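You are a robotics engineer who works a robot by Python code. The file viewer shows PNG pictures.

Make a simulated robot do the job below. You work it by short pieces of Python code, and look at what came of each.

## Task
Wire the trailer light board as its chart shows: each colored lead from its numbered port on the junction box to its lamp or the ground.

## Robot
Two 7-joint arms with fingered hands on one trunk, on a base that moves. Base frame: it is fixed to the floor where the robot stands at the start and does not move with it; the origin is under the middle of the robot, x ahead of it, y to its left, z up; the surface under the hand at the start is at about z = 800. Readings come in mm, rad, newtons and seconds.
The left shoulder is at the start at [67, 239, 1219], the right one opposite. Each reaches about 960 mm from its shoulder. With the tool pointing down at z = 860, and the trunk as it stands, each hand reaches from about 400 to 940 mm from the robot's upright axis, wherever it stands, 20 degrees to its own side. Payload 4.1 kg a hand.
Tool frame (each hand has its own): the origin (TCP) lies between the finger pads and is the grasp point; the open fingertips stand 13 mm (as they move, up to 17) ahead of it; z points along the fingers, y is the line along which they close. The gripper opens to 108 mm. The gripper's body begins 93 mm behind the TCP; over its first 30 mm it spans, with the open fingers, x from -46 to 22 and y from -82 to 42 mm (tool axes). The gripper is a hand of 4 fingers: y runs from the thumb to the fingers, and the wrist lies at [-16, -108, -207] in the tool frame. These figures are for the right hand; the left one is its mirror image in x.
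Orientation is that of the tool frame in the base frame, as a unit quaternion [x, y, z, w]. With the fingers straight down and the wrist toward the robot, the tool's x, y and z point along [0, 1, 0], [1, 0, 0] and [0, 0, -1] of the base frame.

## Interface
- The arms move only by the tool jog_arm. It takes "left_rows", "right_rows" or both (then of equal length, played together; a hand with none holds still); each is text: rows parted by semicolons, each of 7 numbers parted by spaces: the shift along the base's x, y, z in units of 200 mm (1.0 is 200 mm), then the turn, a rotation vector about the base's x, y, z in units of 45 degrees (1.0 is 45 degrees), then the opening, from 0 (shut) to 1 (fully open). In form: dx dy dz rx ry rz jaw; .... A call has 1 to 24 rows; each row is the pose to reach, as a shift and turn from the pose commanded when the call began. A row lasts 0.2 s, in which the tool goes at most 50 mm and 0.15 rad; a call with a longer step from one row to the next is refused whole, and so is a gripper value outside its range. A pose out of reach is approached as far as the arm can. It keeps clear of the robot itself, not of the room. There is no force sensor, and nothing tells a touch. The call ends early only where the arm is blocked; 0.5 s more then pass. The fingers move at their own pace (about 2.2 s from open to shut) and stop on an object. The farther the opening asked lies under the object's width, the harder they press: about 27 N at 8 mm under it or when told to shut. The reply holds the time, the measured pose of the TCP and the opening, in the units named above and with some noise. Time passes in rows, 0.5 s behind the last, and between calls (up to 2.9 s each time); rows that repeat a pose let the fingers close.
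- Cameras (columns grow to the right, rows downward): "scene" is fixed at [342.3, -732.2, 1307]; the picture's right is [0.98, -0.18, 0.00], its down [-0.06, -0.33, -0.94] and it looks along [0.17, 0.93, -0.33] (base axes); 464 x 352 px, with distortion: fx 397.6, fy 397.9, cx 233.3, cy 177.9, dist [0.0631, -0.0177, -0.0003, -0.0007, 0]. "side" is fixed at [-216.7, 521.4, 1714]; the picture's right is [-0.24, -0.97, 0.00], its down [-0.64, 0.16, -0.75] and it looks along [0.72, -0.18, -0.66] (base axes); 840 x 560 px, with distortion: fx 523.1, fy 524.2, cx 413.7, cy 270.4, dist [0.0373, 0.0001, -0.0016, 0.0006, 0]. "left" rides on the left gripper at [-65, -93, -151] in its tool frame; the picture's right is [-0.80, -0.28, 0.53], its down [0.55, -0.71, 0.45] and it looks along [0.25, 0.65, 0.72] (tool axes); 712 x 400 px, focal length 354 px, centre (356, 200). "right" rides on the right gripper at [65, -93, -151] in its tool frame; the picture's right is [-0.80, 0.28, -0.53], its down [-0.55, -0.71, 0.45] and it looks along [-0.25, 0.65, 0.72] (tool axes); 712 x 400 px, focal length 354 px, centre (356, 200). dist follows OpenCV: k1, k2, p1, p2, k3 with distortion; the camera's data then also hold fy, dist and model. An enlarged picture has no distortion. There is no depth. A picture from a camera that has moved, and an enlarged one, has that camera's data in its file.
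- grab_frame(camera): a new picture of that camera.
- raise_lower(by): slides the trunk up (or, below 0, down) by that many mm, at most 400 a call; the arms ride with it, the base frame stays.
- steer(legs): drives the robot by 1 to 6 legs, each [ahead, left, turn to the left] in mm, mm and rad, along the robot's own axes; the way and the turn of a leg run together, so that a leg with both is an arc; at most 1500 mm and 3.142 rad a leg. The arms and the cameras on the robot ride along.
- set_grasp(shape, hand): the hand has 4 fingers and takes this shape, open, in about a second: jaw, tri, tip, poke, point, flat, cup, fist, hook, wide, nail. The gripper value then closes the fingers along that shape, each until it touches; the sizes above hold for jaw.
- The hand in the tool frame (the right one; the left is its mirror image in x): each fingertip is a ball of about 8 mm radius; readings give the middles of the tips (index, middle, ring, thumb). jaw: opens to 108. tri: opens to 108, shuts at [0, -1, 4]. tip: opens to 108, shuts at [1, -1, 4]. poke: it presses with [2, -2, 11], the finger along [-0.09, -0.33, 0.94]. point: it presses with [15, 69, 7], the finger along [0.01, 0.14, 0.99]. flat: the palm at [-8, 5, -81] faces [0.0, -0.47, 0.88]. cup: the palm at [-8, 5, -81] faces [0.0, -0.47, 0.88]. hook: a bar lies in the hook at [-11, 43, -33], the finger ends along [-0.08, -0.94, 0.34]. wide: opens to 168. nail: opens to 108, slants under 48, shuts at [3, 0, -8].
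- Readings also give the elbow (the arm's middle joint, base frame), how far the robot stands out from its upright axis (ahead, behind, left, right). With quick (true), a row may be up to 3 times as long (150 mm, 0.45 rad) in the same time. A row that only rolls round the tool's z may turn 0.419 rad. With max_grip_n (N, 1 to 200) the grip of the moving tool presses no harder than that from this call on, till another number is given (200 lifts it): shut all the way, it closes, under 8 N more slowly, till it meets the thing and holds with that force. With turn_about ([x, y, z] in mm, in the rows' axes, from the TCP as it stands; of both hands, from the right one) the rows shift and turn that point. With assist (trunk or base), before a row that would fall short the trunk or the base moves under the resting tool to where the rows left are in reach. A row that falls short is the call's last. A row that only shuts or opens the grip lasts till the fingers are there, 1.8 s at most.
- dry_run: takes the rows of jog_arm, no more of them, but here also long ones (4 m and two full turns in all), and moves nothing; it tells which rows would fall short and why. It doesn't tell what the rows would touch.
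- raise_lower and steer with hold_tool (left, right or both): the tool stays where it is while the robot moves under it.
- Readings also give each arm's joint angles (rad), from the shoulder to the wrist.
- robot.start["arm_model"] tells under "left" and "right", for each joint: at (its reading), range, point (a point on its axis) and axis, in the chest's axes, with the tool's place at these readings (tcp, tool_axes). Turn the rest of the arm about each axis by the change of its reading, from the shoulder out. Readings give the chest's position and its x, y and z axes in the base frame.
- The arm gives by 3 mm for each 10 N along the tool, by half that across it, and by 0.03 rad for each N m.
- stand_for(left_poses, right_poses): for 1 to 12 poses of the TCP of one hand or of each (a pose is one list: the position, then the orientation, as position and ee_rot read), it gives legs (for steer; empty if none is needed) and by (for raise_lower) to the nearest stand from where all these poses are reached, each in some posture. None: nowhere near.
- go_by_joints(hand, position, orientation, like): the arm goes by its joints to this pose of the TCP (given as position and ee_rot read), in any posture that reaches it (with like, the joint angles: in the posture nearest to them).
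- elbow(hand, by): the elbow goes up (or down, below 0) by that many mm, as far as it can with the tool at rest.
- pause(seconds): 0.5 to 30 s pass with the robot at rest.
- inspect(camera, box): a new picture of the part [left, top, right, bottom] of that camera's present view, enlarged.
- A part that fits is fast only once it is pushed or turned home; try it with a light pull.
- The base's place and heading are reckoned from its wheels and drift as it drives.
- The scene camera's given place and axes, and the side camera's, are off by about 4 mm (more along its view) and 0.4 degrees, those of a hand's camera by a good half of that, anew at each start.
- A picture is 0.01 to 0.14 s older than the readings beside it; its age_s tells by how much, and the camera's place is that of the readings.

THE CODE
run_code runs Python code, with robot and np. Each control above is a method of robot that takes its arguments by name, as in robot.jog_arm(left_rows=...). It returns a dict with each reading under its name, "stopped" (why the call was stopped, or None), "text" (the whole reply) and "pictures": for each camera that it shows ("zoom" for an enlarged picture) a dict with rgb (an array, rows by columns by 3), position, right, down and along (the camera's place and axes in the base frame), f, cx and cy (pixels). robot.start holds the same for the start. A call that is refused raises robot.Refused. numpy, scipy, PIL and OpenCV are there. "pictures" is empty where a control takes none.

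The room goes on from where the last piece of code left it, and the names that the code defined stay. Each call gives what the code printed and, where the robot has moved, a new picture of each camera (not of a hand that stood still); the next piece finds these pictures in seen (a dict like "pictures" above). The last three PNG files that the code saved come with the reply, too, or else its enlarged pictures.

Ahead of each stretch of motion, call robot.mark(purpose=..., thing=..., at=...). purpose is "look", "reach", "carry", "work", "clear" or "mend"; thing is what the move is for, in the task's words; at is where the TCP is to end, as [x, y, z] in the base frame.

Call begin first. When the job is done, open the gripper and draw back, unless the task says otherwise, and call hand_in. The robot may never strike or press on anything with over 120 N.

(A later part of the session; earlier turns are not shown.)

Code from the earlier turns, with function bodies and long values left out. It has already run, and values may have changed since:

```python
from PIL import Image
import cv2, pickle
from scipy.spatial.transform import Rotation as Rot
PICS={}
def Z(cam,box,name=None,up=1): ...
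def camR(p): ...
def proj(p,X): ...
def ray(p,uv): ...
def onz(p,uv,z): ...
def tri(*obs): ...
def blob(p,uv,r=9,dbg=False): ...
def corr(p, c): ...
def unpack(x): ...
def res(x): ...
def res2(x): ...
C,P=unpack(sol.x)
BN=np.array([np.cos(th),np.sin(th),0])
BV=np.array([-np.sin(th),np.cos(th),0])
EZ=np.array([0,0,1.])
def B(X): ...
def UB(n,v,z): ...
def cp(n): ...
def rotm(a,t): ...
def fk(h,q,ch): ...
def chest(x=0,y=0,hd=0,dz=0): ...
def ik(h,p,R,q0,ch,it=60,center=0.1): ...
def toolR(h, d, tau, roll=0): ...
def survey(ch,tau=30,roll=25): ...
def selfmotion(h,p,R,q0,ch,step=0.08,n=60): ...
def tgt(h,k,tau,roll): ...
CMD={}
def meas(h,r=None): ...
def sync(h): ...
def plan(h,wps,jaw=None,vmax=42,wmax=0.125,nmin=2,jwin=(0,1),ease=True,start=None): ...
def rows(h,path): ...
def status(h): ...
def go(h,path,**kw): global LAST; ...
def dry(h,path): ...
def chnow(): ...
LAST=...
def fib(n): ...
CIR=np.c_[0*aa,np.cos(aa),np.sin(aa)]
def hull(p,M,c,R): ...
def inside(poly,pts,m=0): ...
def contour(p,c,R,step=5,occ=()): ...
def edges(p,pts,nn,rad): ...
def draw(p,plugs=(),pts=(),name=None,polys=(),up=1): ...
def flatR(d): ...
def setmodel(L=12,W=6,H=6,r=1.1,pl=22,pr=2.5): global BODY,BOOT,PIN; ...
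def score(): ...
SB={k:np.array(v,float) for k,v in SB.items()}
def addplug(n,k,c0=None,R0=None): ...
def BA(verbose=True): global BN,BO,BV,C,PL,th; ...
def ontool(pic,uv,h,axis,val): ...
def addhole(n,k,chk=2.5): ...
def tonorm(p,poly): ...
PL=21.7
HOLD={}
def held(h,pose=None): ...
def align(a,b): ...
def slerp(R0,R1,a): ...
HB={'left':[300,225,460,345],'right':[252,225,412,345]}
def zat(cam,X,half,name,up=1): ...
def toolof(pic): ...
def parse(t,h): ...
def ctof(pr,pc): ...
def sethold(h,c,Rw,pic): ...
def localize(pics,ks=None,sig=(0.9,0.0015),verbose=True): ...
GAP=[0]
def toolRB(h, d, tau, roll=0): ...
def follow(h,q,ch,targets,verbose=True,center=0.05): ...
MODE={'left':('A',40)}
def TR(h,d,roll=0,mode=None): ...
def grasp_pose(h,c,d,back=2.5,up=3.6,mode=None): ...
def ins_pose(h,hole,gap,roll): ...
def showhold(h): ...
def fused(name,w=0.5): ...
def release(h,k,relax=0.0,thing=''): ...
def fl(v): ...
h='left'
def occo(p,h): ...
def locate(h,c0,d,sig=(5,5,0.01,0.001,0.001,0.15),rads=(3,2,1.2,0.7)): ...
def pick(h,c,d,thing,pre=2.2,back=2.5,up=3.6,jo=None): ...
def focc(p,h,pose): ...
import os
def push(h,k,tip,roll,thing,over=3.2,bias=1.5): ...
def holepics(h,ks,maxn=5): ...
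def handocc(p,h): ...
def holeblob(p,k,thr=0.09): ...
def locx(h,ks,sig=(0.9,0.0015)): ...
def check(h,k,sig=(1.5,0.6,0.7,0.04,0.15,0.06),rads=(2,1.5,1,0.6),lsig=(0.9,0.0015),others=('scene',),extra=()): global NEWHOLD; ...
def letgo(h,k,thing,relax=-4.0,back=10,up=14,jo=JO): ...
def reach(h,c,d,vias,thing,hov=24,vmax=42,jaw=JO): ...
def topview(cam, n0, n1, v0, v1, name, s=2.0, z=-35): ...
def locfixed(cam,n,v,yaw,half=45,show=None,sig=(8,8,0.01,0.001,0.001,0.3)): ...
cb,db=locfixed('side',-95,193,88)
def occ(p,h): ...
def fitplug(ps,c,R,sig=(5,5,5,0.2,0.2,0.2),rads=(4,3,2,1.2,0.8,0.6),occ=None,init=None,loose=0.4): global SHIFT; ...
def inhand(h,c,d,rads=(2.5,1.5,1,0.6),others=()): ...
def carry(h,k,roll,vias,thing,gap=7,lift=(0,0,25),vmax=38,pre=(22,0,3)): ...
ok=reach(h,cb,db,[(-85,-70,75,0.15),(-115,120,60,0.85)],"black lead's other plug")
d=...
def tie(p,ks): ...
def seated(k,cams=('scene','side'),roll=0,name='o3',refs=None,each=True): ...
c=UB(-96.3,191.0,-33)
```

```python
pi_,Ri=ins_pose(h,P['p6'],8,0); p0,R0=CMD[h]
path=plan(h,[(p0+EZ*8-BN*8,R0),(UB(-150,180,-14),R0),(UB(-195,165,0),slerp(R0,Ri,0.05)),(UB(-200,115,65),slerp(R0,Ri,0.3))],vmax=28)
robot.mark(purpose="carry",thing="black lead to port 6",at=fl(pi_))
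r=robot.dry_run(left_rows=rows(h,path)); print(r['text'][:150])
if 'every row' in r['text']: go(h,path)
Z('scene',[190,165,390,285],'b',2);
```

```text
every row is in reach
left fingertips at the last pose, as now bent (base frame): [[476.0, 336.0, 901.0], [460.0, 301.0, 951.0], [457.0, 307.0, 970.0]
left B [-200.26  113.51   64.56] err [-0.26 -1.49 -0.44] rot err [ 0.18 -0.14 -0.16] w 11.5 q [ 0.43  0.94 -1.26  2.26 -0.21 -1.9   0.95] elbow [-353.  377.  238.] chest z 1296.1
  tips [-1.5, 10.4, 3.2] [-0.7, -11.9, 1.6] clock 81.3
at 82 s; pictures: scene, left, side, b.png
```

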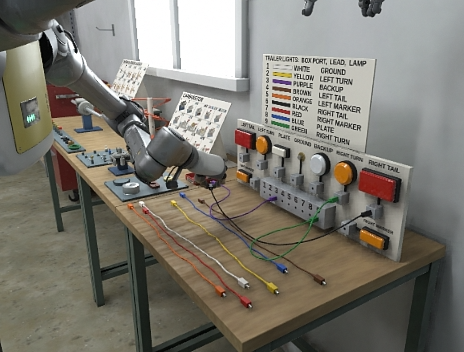

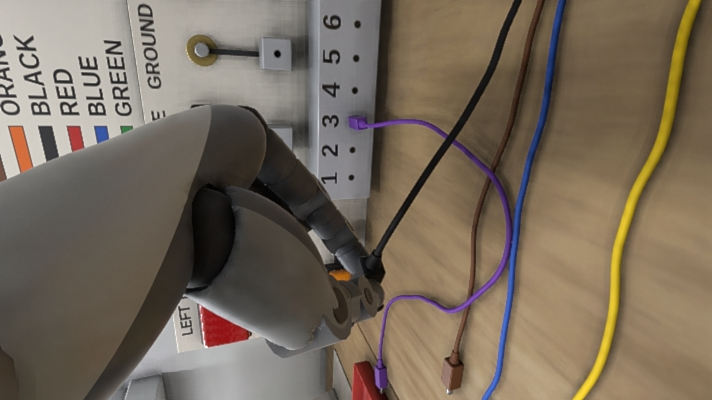

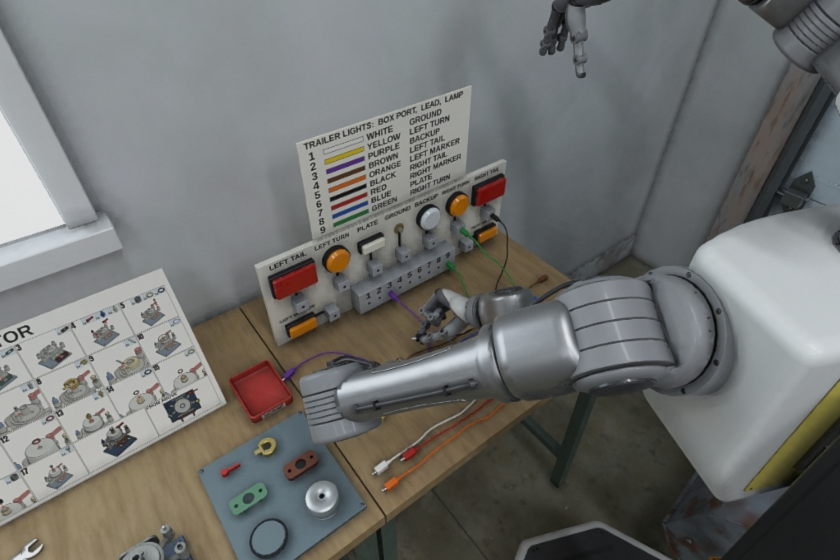

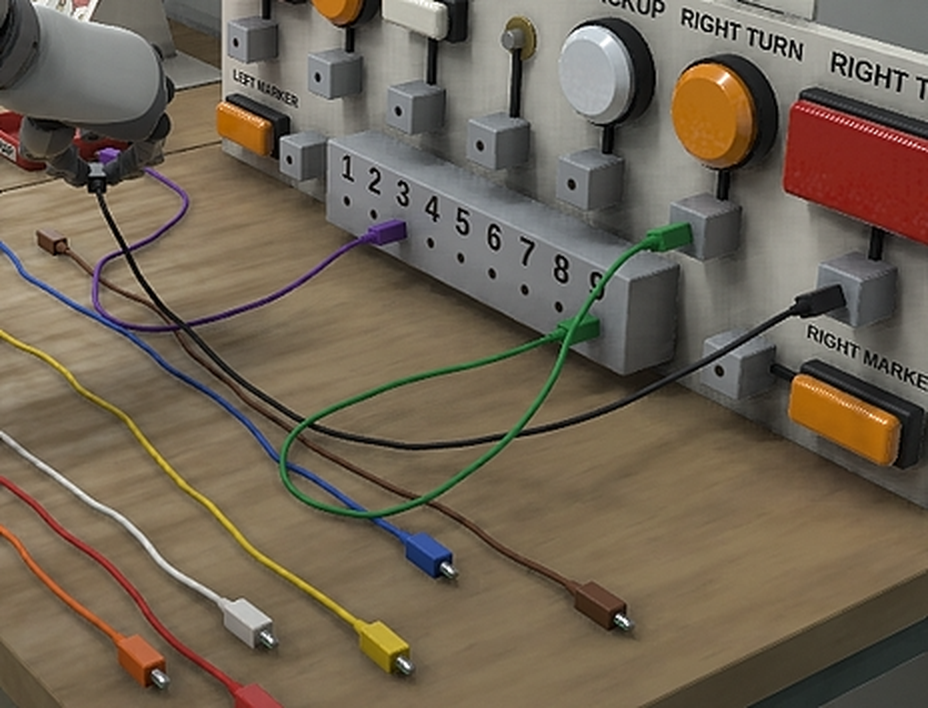

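```python
def refit(h,others=('side',),sig=(1.2,0.5,0.7,0.03,0.06,0.06),rads=(2,1.5,1,0.6)):
    Z(h,HB[h],'a'); p=fused('a'); pose=toolof(PICS['a']); c0,R0=held(h,pose); pics=[p]; oc=[occ(p,h)]
    for cam in others:
        zat(cam,c0,50,'s_'); pics.append(cp('s_')); oc.append(focc(pics[-1],h,pose)); os.remove('s_.png')
    c2,R2,i=fitplug(pics,c0,R0,sig=sig,occ=oc,rads=rads,loose=1.0)
    sethold(h,c2,R2,PICS['a']); showhold(h); print(' fit',i['x'][:3],'shift',i['shift'],'inl',round(i['inl'],2),i['n']); os.remove('a.png')
    ims=[draw(pp,[(c2+(SHIFT if j else 0),R2)],up=2 if pp['cam']!='side' else 1) for j,pp in enumerate(pics)]; ims[0]=ims[0][60:700,250:1150]
    Image.fromarray(np.hstack([cv2.resize(m,None,fx=480/m.shape[0],fy=480/m.shape[0]) for m in ims])).save('o2.png')
refit(h)
pi_,Ri=ins_pose(h,P['p6'],8,0); p0,R0=CMD[h]
path=plan(h,[(UB(-150,20,75),slerp(R0,Ri,0.65)),(pi_-BN*25+EZ*8,Ri),(pi_,Ri)],vmax=36)
r=robot.dry_run(left_rows=rows(h,path)); print(r['text'][:50])
if 'every row' in r['text']:
    go(h,path); GAP[0]=8; c2,R2,tip=check(h,'p6',sig=(1,0.5,0.6,0.04,0.05,0.04))
    zat('right',P['p6']-BN*10,50,'br'); pr,info=tie(cp('br'),['p5','p6','p7']); print(info); draw(pr,[(c2,R2)],pts=[P['p6']],name='br')
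```

```text
hold: centre [ 3.39 -0.93 -4.68] tip [25.08 -0.77 -3.98] rpy [ 1.13 -1.85  0.44]
 fit [ 0.07  0.29 -0.04] shift [-1.15 -0.37 -0.94] inl 0.72 150
every row is in reach
left fingertips at the last 
left B [-33.3  -29.39   5.66] err [-0.36 -0.35  0.87] rot err [0.04 0.19 0.34] w 10.5 q [ 0.69  1.02 -1.36  1.65 -0.24 -0.38  0.56] elbow [-294.  359.  308.] chest z 1298.1
  tips [-1.5, 10.4, 3.2] [-0.7, -11.9, 1.6] clock 84.7
 loc ['p5'] [-0.78  1.25 -0.31] [-0.03 -0.02  0.01] res 0.02
hand tip [-9.17  4.   -0.65] axis [ 1.    0.02 -0.03] slip [-0.05 -0.1  -0.06] [0.4 1.3 0.6] inl 0.81 67
both tip [-9.07  4.14 -0.54] axis [ 1.    0.02 -0.02] slip [ 0.05 -0.11 -0.07] [0.7 1.  1. ] inl 0.81 118
 tool-cmd [-1.09  3.71  0.02]
[('p6', array([14.4, -4. ])), ('p7', array([13.5, -3.3]))]
at 85 s; pictures: scene, left, side, o2.png, o1.png, br.png
```

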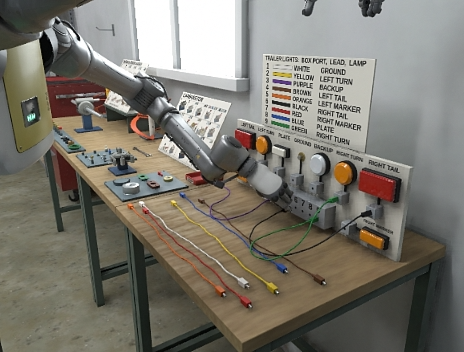

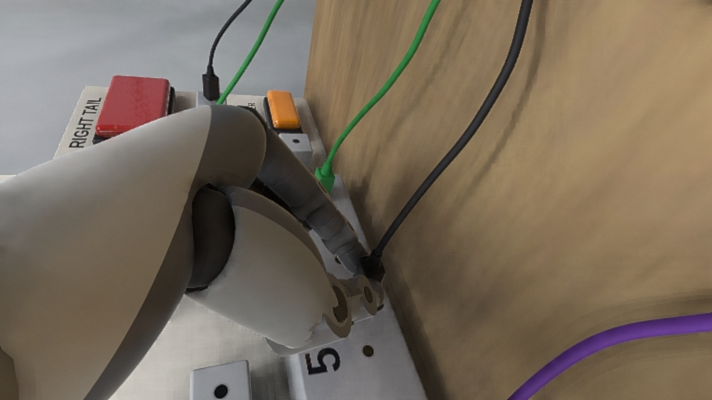

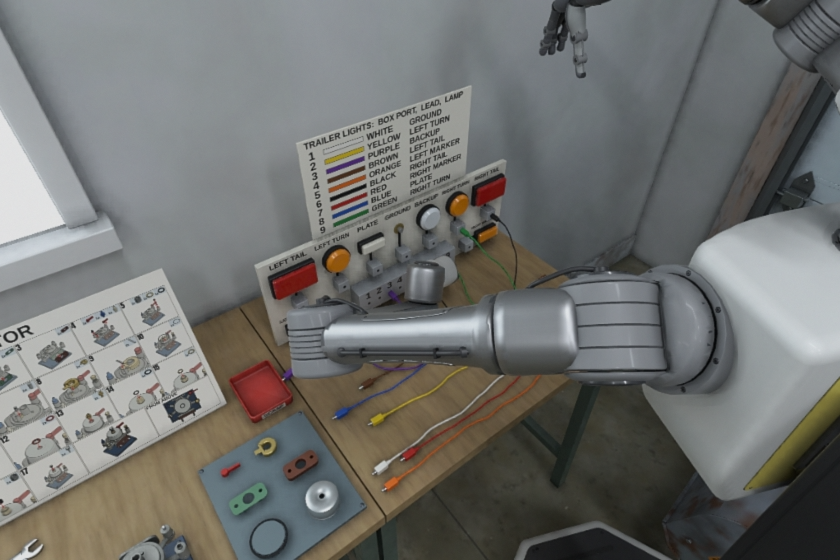

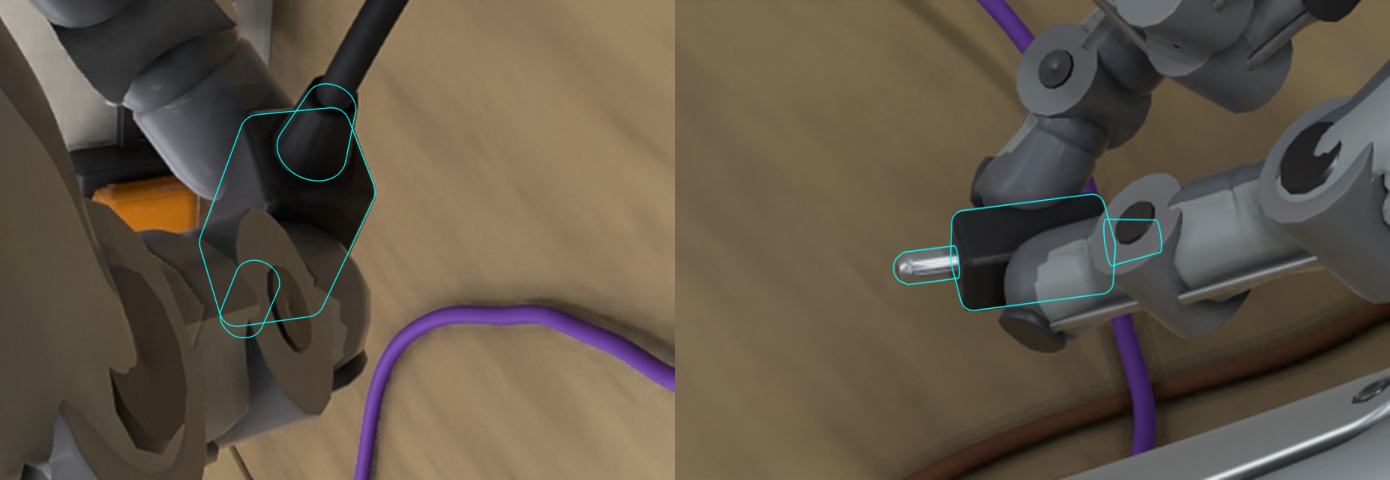

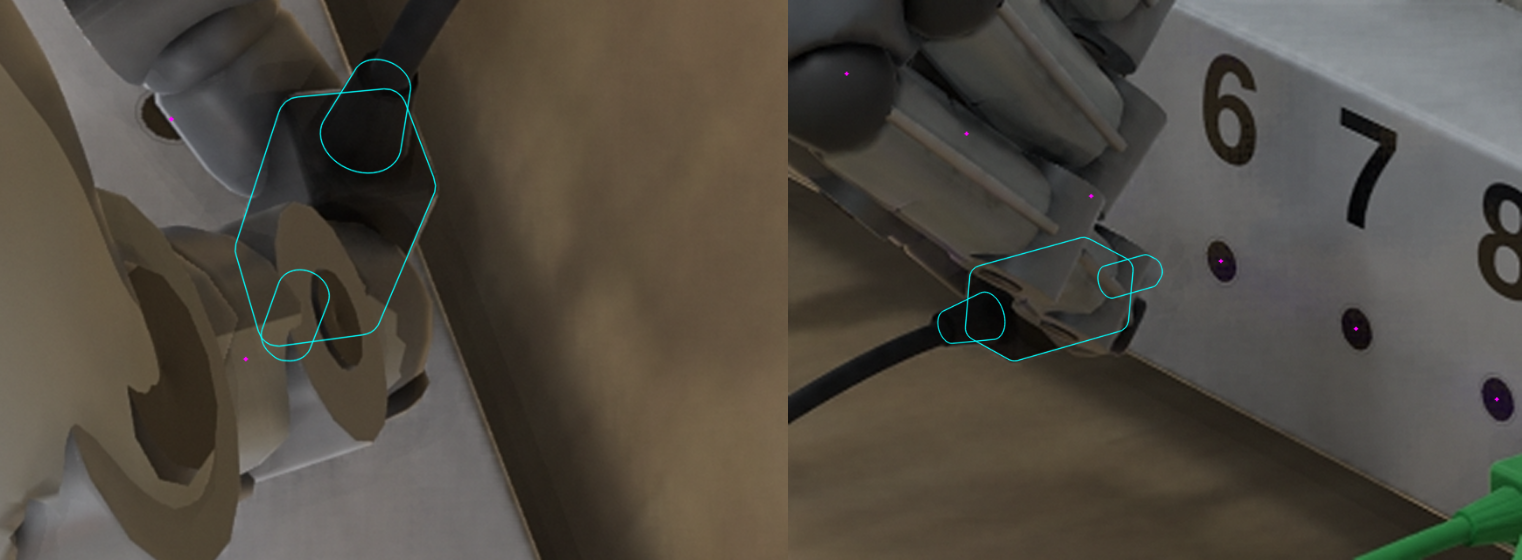

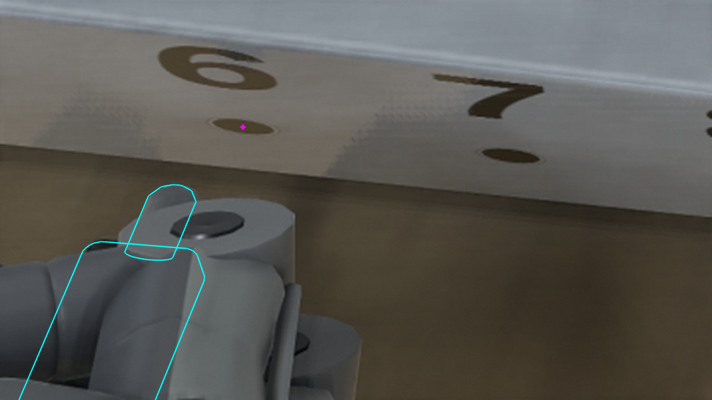

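```python
HOLD[h]=NEWHOLD
def push(h,k,tip,roll,thing,over=4.6,bias=1.3):
    p0,R0=CMD[h]; dn=-(TR(h,BN,roll)@TR(h,BN,0).T@EZ)
    cor=-BV*tip[1]-EZ*tip[2]; path=[]
    ts=([-4.5] if tip[0]<-6 and np.linalg.norm(cor)>2 else [])+[t for t in(-1.5,) if t>tip[0]+0.5]+[1.5,4.5,7.5,11,10+over]
    for t in ts: path.append((p0+cor+BN*(t-tip[0])+dn*bias*np.clip(t/7,0,1),R0,0))
    robot.mark(purpose="work",thing=thing,at=fl(path[-1][0])); GAP[0]=0
    return go(h,path)
push(h,'p6',np.array([-9.0,3.9,-0.5]),0,"black plug into port 6")
c2,R2,tip=check(h,'p6',sig=(2,0.6,0.7,0.04,0.1,0.06))
```

```text
left B [-14.59 -32.38   4.46] err [-5.26  0.57  0.47] rot err [-0.24  0.28  0.35] w 10.7 q [ 0.72  0.99 -1.37  1.58 -0.2  -0.34  0.55] elbow [-286.  347.  307.] chest z 1299.0
  tips [-1.5, 10.4, 3.2] [-0.7, -11.9, 1.6] clock 86.5
 loc ['p5', 'RMARK'] [-1.05  2.33  1.1 ] [-0.06  0.02  0.03] res 0.06
hand tip [10.74 -0.87 -1.1 ] axis [ 1.    0.04 -0.02] slip [-0.62 -0.21  0.02] [-0.  -0.3  0.9] inl 0.8 71
both tip [10.12 -0.53 -0.74] axis [ 1.    0.04 -0.02] slip [-1.24  0.21  0.33] [ 0.  -0.3  0.7] inl 0.76 105
 tool-cmd [-4.25  2.44  0.15]
at 87 s; pictures: scene, left, side, o1.png
```

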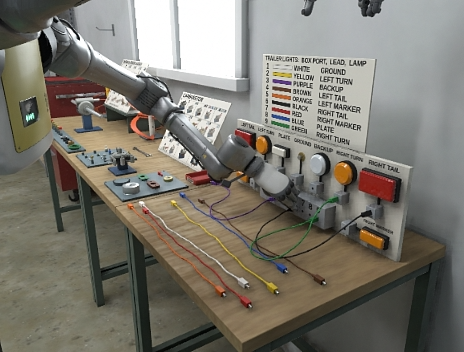

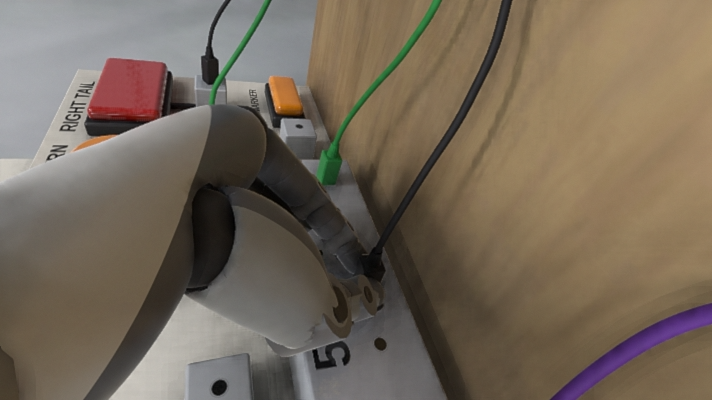

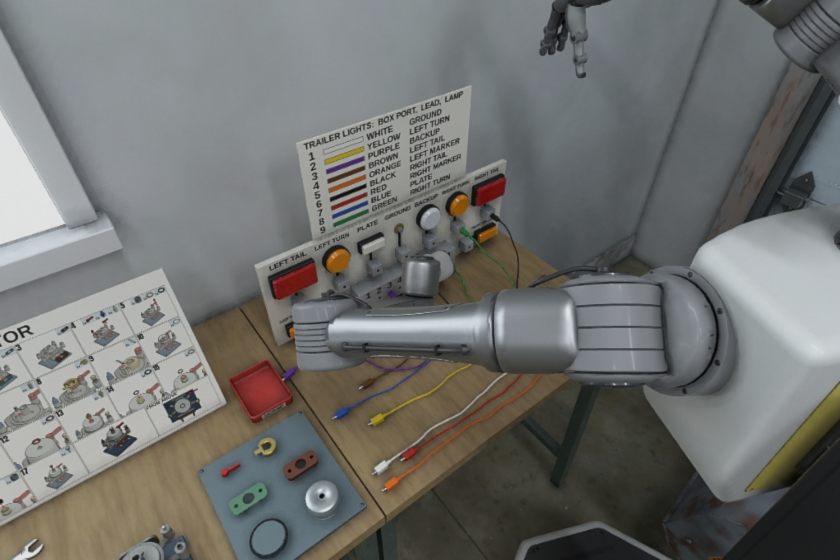

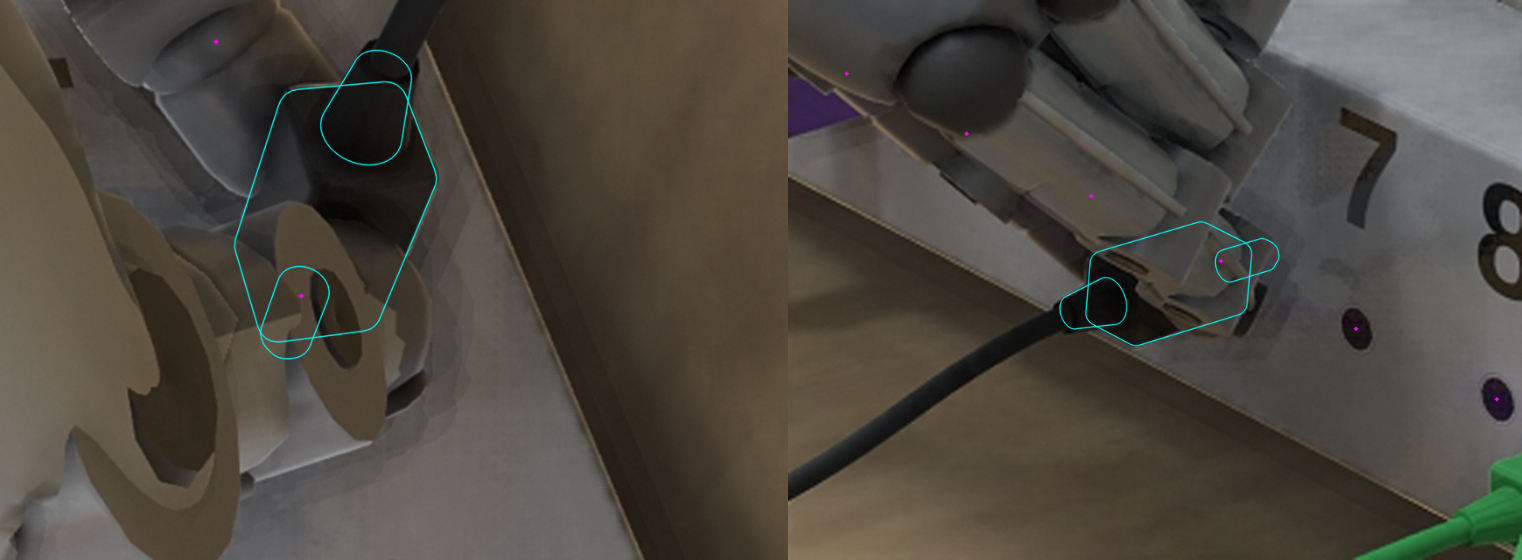

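```python
zat('side',UB(-58,358,-33),60,'b')
cpu,dpu=locfixed('side',-55,360,110,show='o2')
topview('scene',-420,60,-370,400,'o1',s=1.5)
```

```text
plug [-59.   362.86 -33.  ] yaw 100.8 inl 0.6
at 87 s; pictures: b.png, o2.png, o1.png
```

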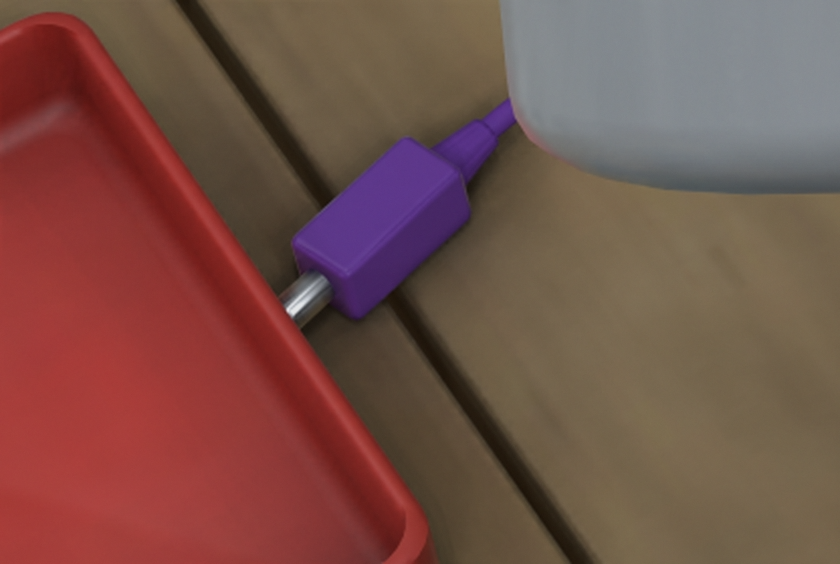

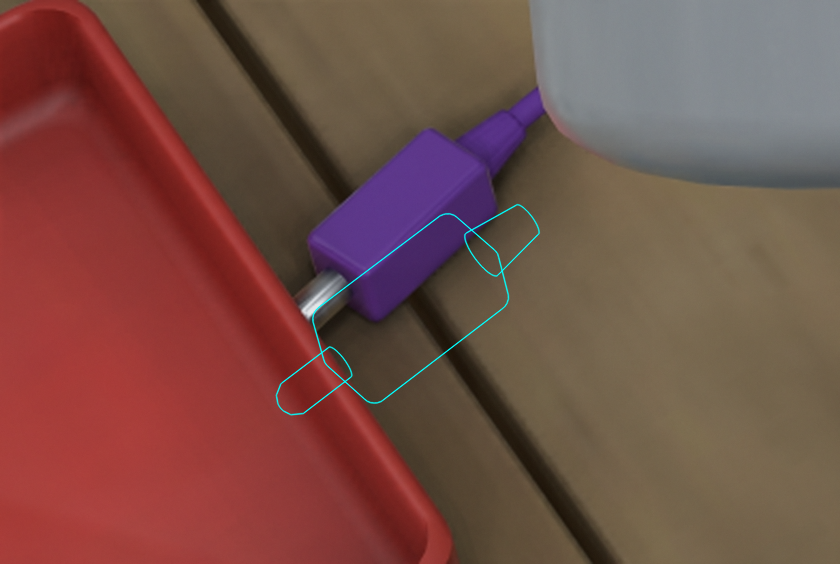

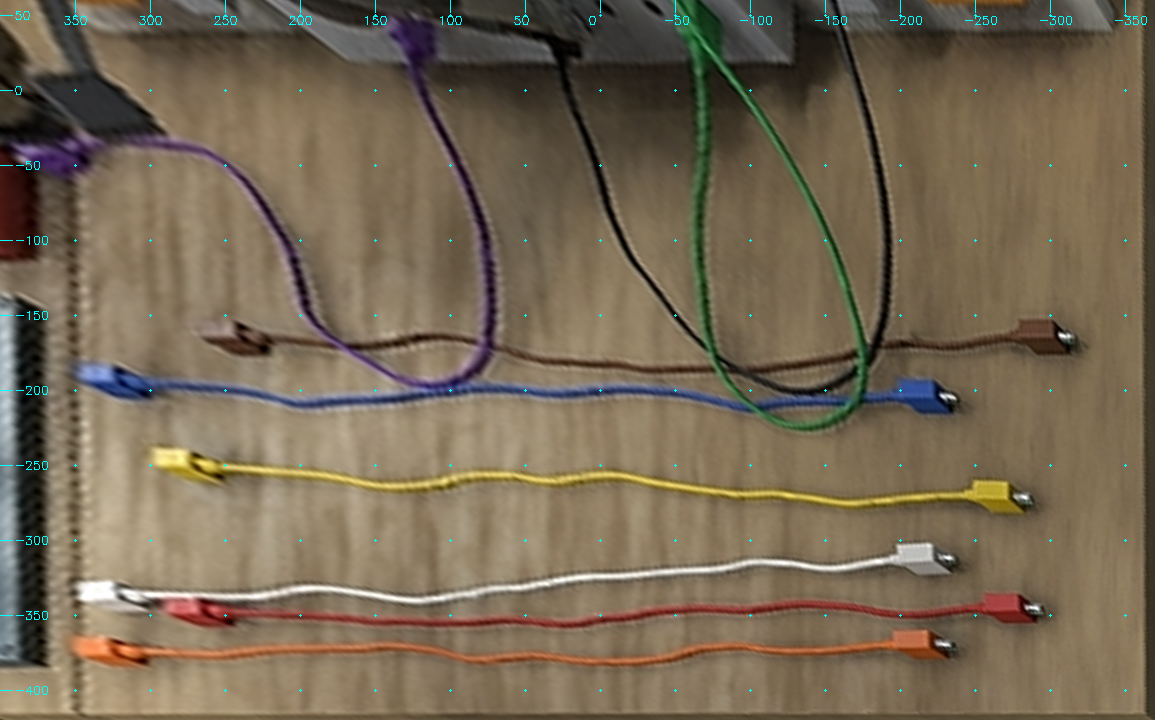

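```python
cbl,dbl=locfixed('scene',-206,-220,-91)
letgo(h,'p6',"black plug in port 6",relax=-5)
MODE[h]=('A',40)
pg,Rg=grasp_pose(h,cbl,dbl); p0,R0=CMD[h]
vias=[(-85,-45,75,0.15),(-190,-185,65,0.85)]
follow(h,np.array(LAST['left_joint angles']),chnow(),[(str(v),UB(*v[:3]),slerp(R0,Rg,v[3])) for v in vias]+[('g',pg,Rg)])
ok=reach(h,cbl,dbl,vias,"blue lead's plug")
seated('p6',cams=('side','right'),roll=0,refs=['p5','p7'],each=False)
if ok: c,d=locate(h,cbl,dbl); os.remove('a.png')
```

```text
plug [-206.85 -219.9   -33.  ] yaw -90.8 inl 0.91
left B [-34.33 -32.1   14.16] err [-0.42  0.77 -0.04] rot err [-0.04  0.06  0.29] w 23.6 q [ 0.71  1.02 -1.38  1.67 -0.21 -0.4   0.55] elbow [-289.  359.  313.] chest z 1298.1
  tips [0.3, 18.3, 4.3] [1.9, -19.2, 2.8] clock 88.7
(-85, -45, 75, 0.15) err 0 mg 0.56 [ 0.69  1.1  -1.3   1.95 -0.05 -0.61  0.69] elbow [-295.  380.  333.]
(-190, -185, 65, 0.85) err 0 mg 0.5 [ 0.36  0.55 -0.89  2.   -0.05 -1.07  1.54] elbow [-390.  273.  151.]
g err 0 mg 0.55 [ 0.2   0.32 -0.82  1.72 -0.22 -0.87  1.71] elbow [-472.  228.  101.]
left B [-207.51 -209.65   -5.84] err [ 0.22  1.42 -1.63] rot err [ 0.1   0.26 -0.12] w 23.7 q [ 0.25  0.4  -0.88  1.81 -0.19 -0.95  1.79] elbow [-447.  247.  114.] chest z 1298.0
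  tips [0.3, 18.3, 4.3] [1.9, -19.2, 2.8] clock 93.0
  side [('p5', array([-0.7,  0.4])), ('p7', array([-0.5,  0.7]))]
  right [('p7', array([3.7, 3.3]))]
p6 ['side', 'right'] depth 9.48 off [ 0.02 -0.2 ] rot [13.2 -2.1  1.4] inl 0.76 254
plug [-207.15 -220.01  -33.  ] yaw -91.4 moved [ 0.12 -0.3 ] inl 0.89 94 cmd-tool [ 0.91 -0.57  0.88]
at 93 s; pictures: scene, left, side, o3.png, o1.png
```

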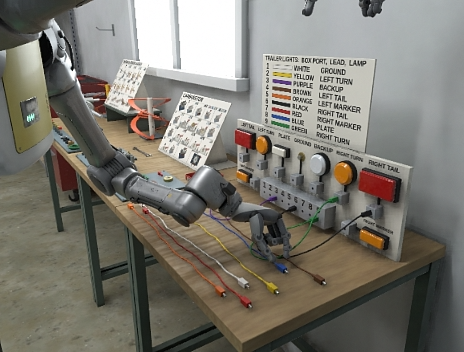

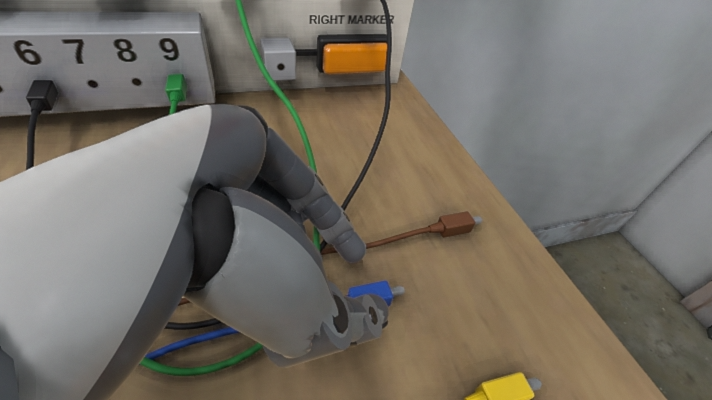

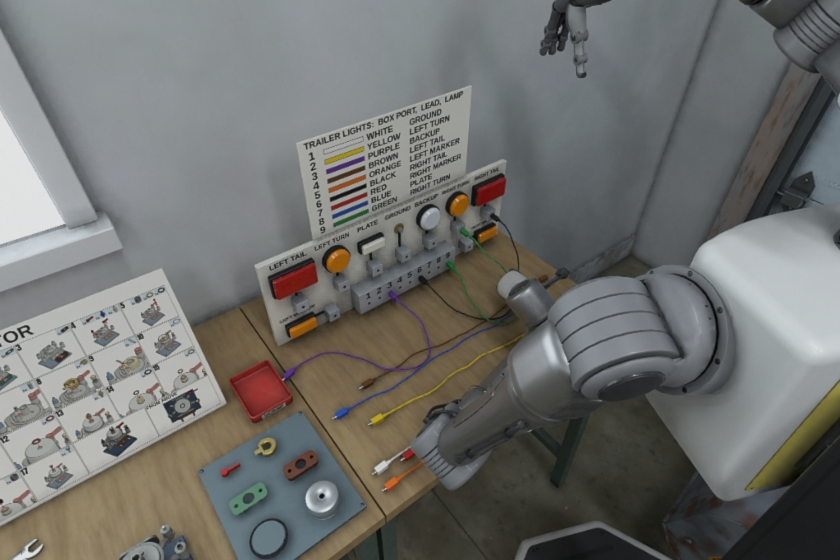

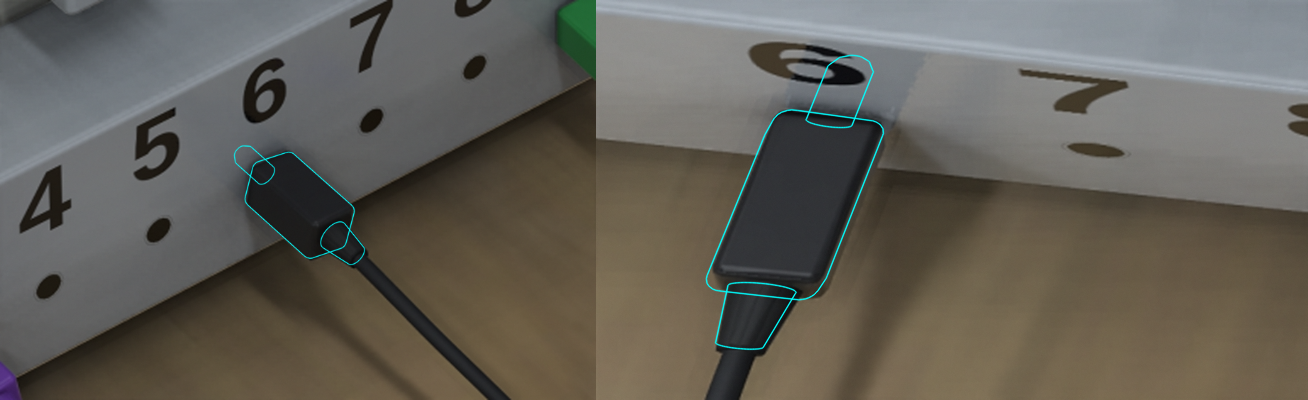

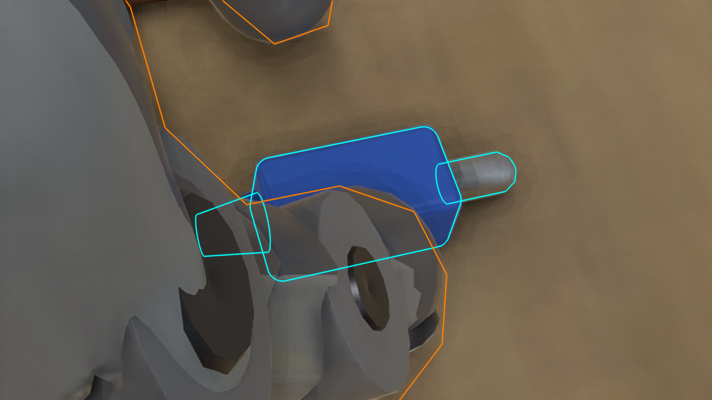

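```python
FF={'A':np.array([-1.2,-0.6,-0.3]),'B':np.array([0.6,-2.6,-0.3])}
def ins_pose(h,hole,gap,roll):
    R=TR(h,BN,roll); R=align(R@HOLD[h][1][:,0],BN)@R; f=FF[MODE[h][0]]
    return hole-BN*(gap+PL)-R@HOLD[h][0]+BN*f[0]+BV*f[1]+EZ*f[2],R
c=(c+cbl)/2
pick(h,c,d,"blue lead's plug"); inhand(h,c,d)
if 11<LAST[h+'_width']<17.5:
    ok=carry(h,'p8',18,[(-248,-208,-5,0.03),(-235,-185,75,0.25),(-140,-125,85,0.75)],"blue lead to port 8",gap=7,lift=(-8,0,10),pre=(28,0,14))
    if ok: c2,R2,tip=check(h,'p8',sig=(1,0.5,0.6,0.04,0.1,0.05))
```

```text
left B [-207.5  -214.54  -25.84] err [-0.07  0.87  2.37] rot err [ 0.13 -0.17 -0.03] w 14.0 q [ 0.24  0.38 -0.89  1.74 -0.23 -0.87  1.82] elbow [-453.  240.  113.] chest z 1297.9
  tips [-0.5, 9.4, 3.1] [-1.0, -10.6, 0.8] clock 95.2
 hold: centre [ 5.33  0.59 -5.62] tip [26.99 -0.58 -5.9 ] rpy [-0.56  0.76 -3.08]
 fit [ 0.68 -0.41 -0.24] shift [0. 0. 0.] inl 0.89 80
left B [-34.35 -89.16   3.76] err [ 0.91  0.56 -1.49] rot err [ 0.31  0.14 -0.04] w 12.3 q [ 0.49  0.   -0.39  1.26 -0.5  -1.69  2.8 ] elbow [-423.   71.  135.] chest z 1298.4
  tips [-2.6, 10.1, 2.7] [-0.8, -11.4, 2.1] clock 99.3
 loc ['p8', 'p7', 'BACK', 'p5', 'GND'] [ 0.57 -0.35 -1.35] [ 0.03  0.01 -0.02] res 0.04
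hand tip [-5.7   0.01 -0.27] axis [ 1.   -0.02 -0.  ] slip [ 0.59 -0.29 -0.11] [-0.5  0.6 -1. ] inl 0.86 80
both tip [-5.71  0.02  0.15] axis [ 1.   -0.02  0.02] slip [ 0.58 -0.3  -0.14] [ 0.1 -0.6 -1.3] inl 0.81 131
 tool-cmd [1.92 1.34 0.13]
at 99 s; pictures: scene, left, side, o2.png, o1.png
```

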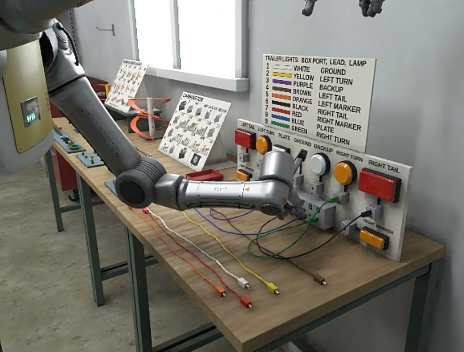

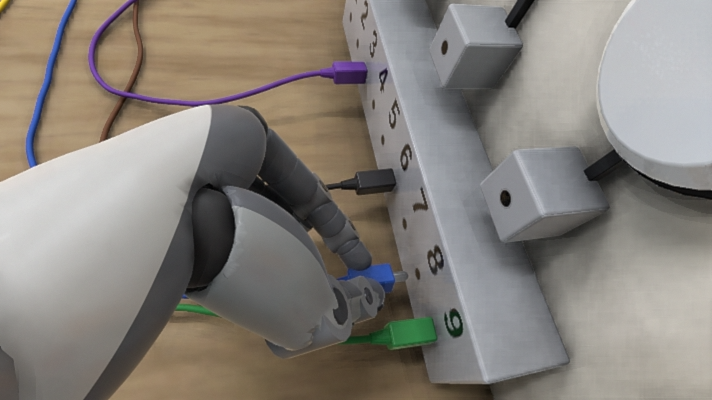

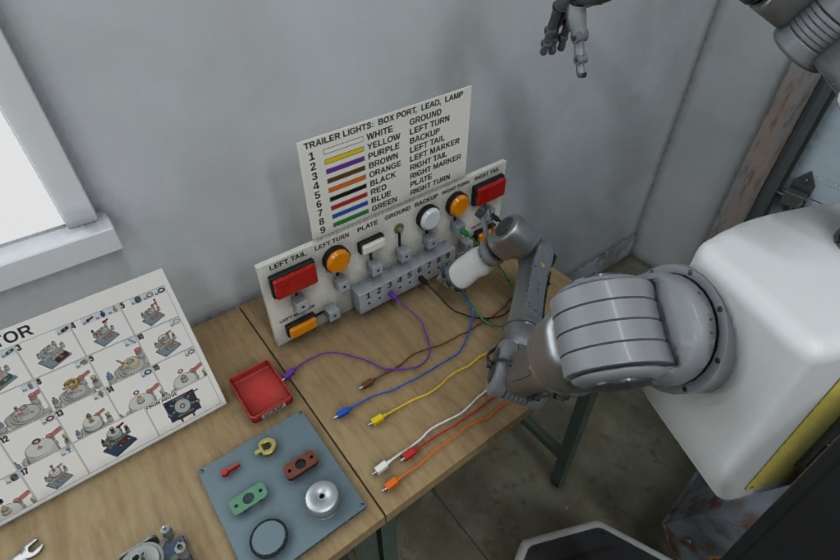

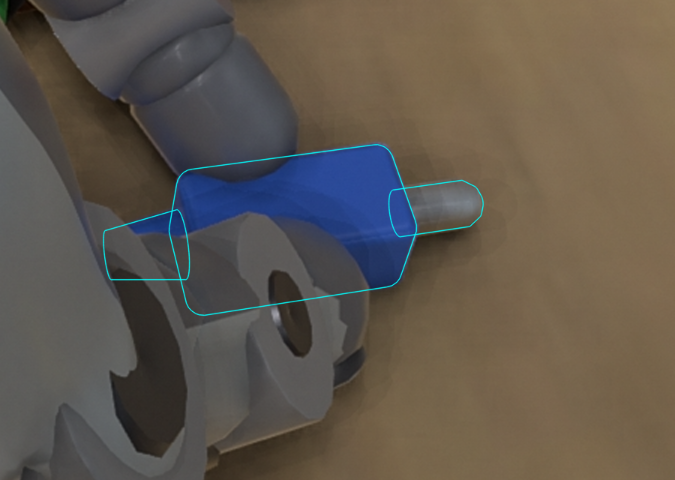

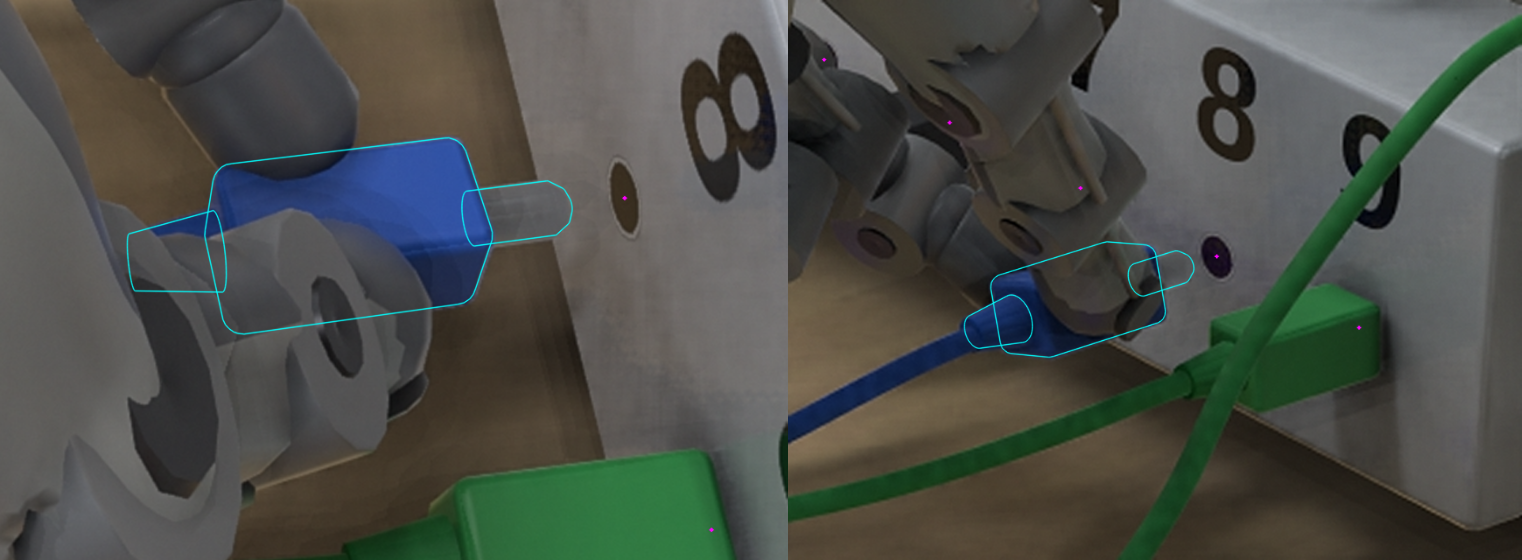

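```python
HOLD[h]=NEWHOLD
push(h,'p8',tip,18,"blue plug into port 8",over=4.8,bias=1.2)
c2,R2,tip=check(h,'p8',sig=(2,0.6,0.7,0.04,0.1,0.06))
cbl,dbl=locfixed('side',-195,319,88,show='o2')
```

```text
left B [-18.11 -89.48   5.96] err [-3.35  0.62  2.01] rot err [ 0.31  0.14 -0.04] w 11.9 q [ 0.53  0.01 -0.38  1.2  -0.48 -1.66  2.8 ] elbow [-408.   70.  142.] chest z 1298.5
  tips [-0.9, 11.0, 2.8] [-0.8, -11.4, 2.1] clock 101.0
 loc ['p7', 'BACK', 'p5', 'GND', 'p4'] [ 1.03  1.25 -0.32] [-0.05 -0.01 -0.03] res 0.06
hand tip [9.83 0.01 0.17] axis [1.   0.   0.02] slip [-0.95  0.21  0.05] [-0.5 -0.5  1.1] inl 1.0 46
both tip [9.82 0.01 0.37] axis [1.   0.   0.03] slip [-0.95  0.19  0.03] [-0.1 -1.   1. ] inl 0.92 89
 tool-cmd [-2.12  1.03  1.41]
plug [-196.49  315.44  -33.  ] yaw 90.1 inl 0.82
at 101 s; pictures: scene, left, side, o1.png, o2.png
```

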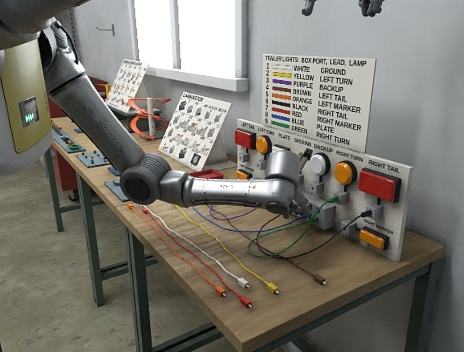

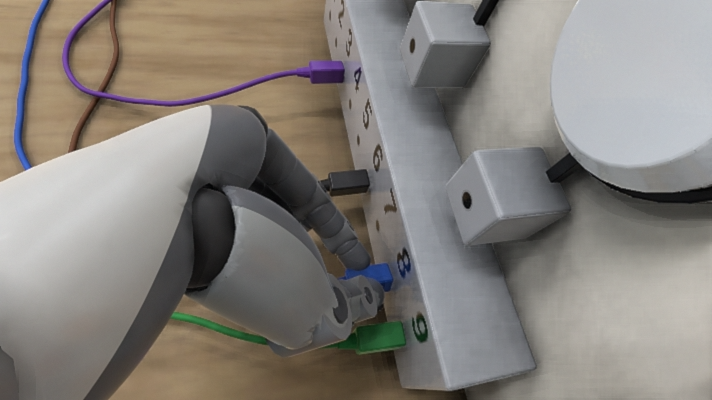

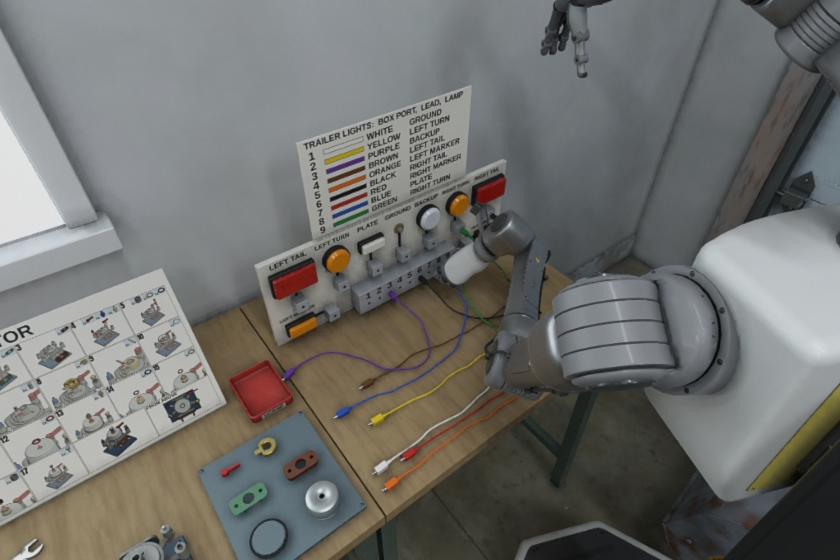

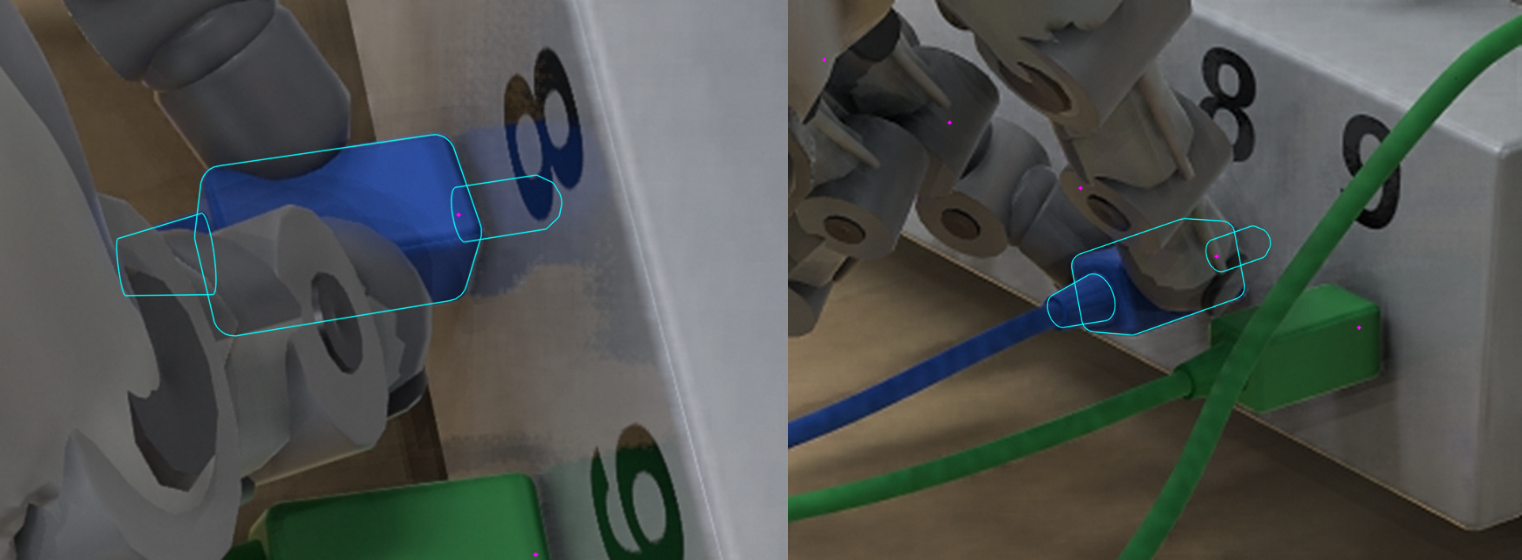

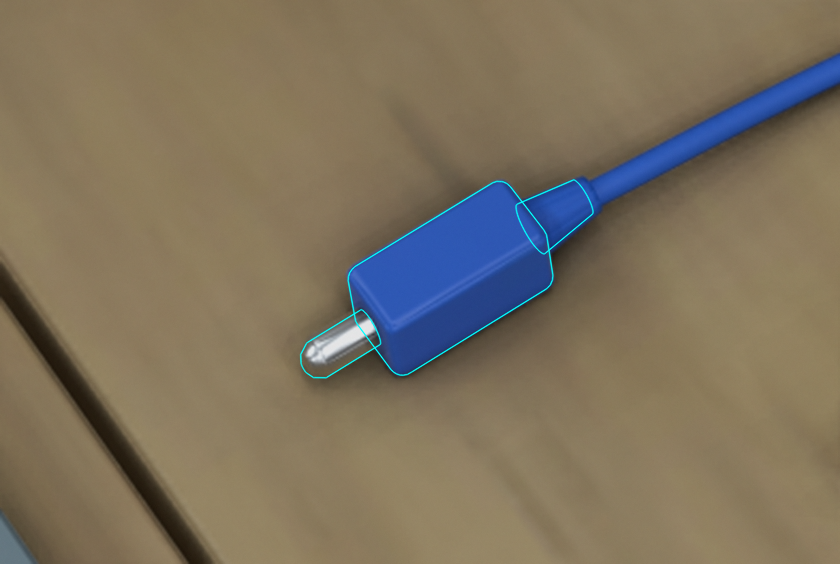

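```python
cr,dr=locfixed('scene',-346,-275,-90)
letgo(h,'p8',"blue plug in port 8",relax=-4.5,jo=0.19)
pg,Rg=grasp_pose(h,cr,dr); p0,R0=CMD[h]
vias=[(-80,-100,70,0.15),(-270,-230,60,0.9)]
follow(h,np.array(LAST['left_joint angles']),chnow(),[(str(v),UB(*v[:3]),slerp(R0,Rg,v[3])) for v in vias]+[('g',pg,Rg)])
ok=reach(h,cr,dr,vias,"red lead's plug")
seated('p8',cams=('scene','side'),roll=-18,refs=['p7'],each=False)
if ok: c,d=locate(h,cr,dr); os.remove('a.png')
```

```text
plug [-347.36 -275.99  -33.  ] yaw -89.7 inl 0.92
left B [-37.95 -86.89  14.66] err [0.43 0.41 0.47] rot err [ 0.25  0.1  -0.19] w 22.2 q [ 0.49  0.01 -0.4   1.3  -0.49 -1.72  2.79] elbow [-422.   74.  133.] chest z 1298.6
  tips [-1.3, 18.4, 3.1] [1.3, -18.7, 2.6] clock 102.9
(-80, -100, 70, 0.15) err 0 mg 0.28 [ 0.36 -0.1  -0.32  1.58 -0.68 -1.67  2.4 ] elbow [-478.   63.  113.]
(-270, -230, 60, 0.9) err 0 mg 0.32 [ 0.13  0.18 -0.85  1.99 -0.4  -1.27  1.78] elbow [-518.  188.   85.]
g err 0 mg 0.55 [ 0.06  0.15 -1.01  1.77 -0.55 -1.02  1.86] elbow [-554.  192.   79.]
left B [-347.7  -264.93   -4.64] err [ 0.71  2.25 -0.43] rot err [-0.12  0.17  0.11] w 24.5 q [ 0.23  0.29 -1.19  1.87 -0.48 -1.18  2.05] elbow [-476.  213.   95.] chest z 1296.9
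  tips [-0.9, 20.1, 4.9] [1.2, -19.5, 2.6] clock 107.4
  scene [('p7', array([0.5, 0.5]))]
  side [('p7', array([-0.6,  0.6]))]
p8 ['scene', 'side'] depth 9.80 off [ 0.01 -0.66] rot [-18.7  -2.   -0.1] inl 0.91 225
plug [-347.46 -276.3   -33.  ] yaw -89.6 moved [ 0.31 -0.1 ] inl 0.91 96 cmd-tool [ 1.1  -1.02  0.38]
at 107 s; pictures: scene, left, side, o3.png, o1.png
```

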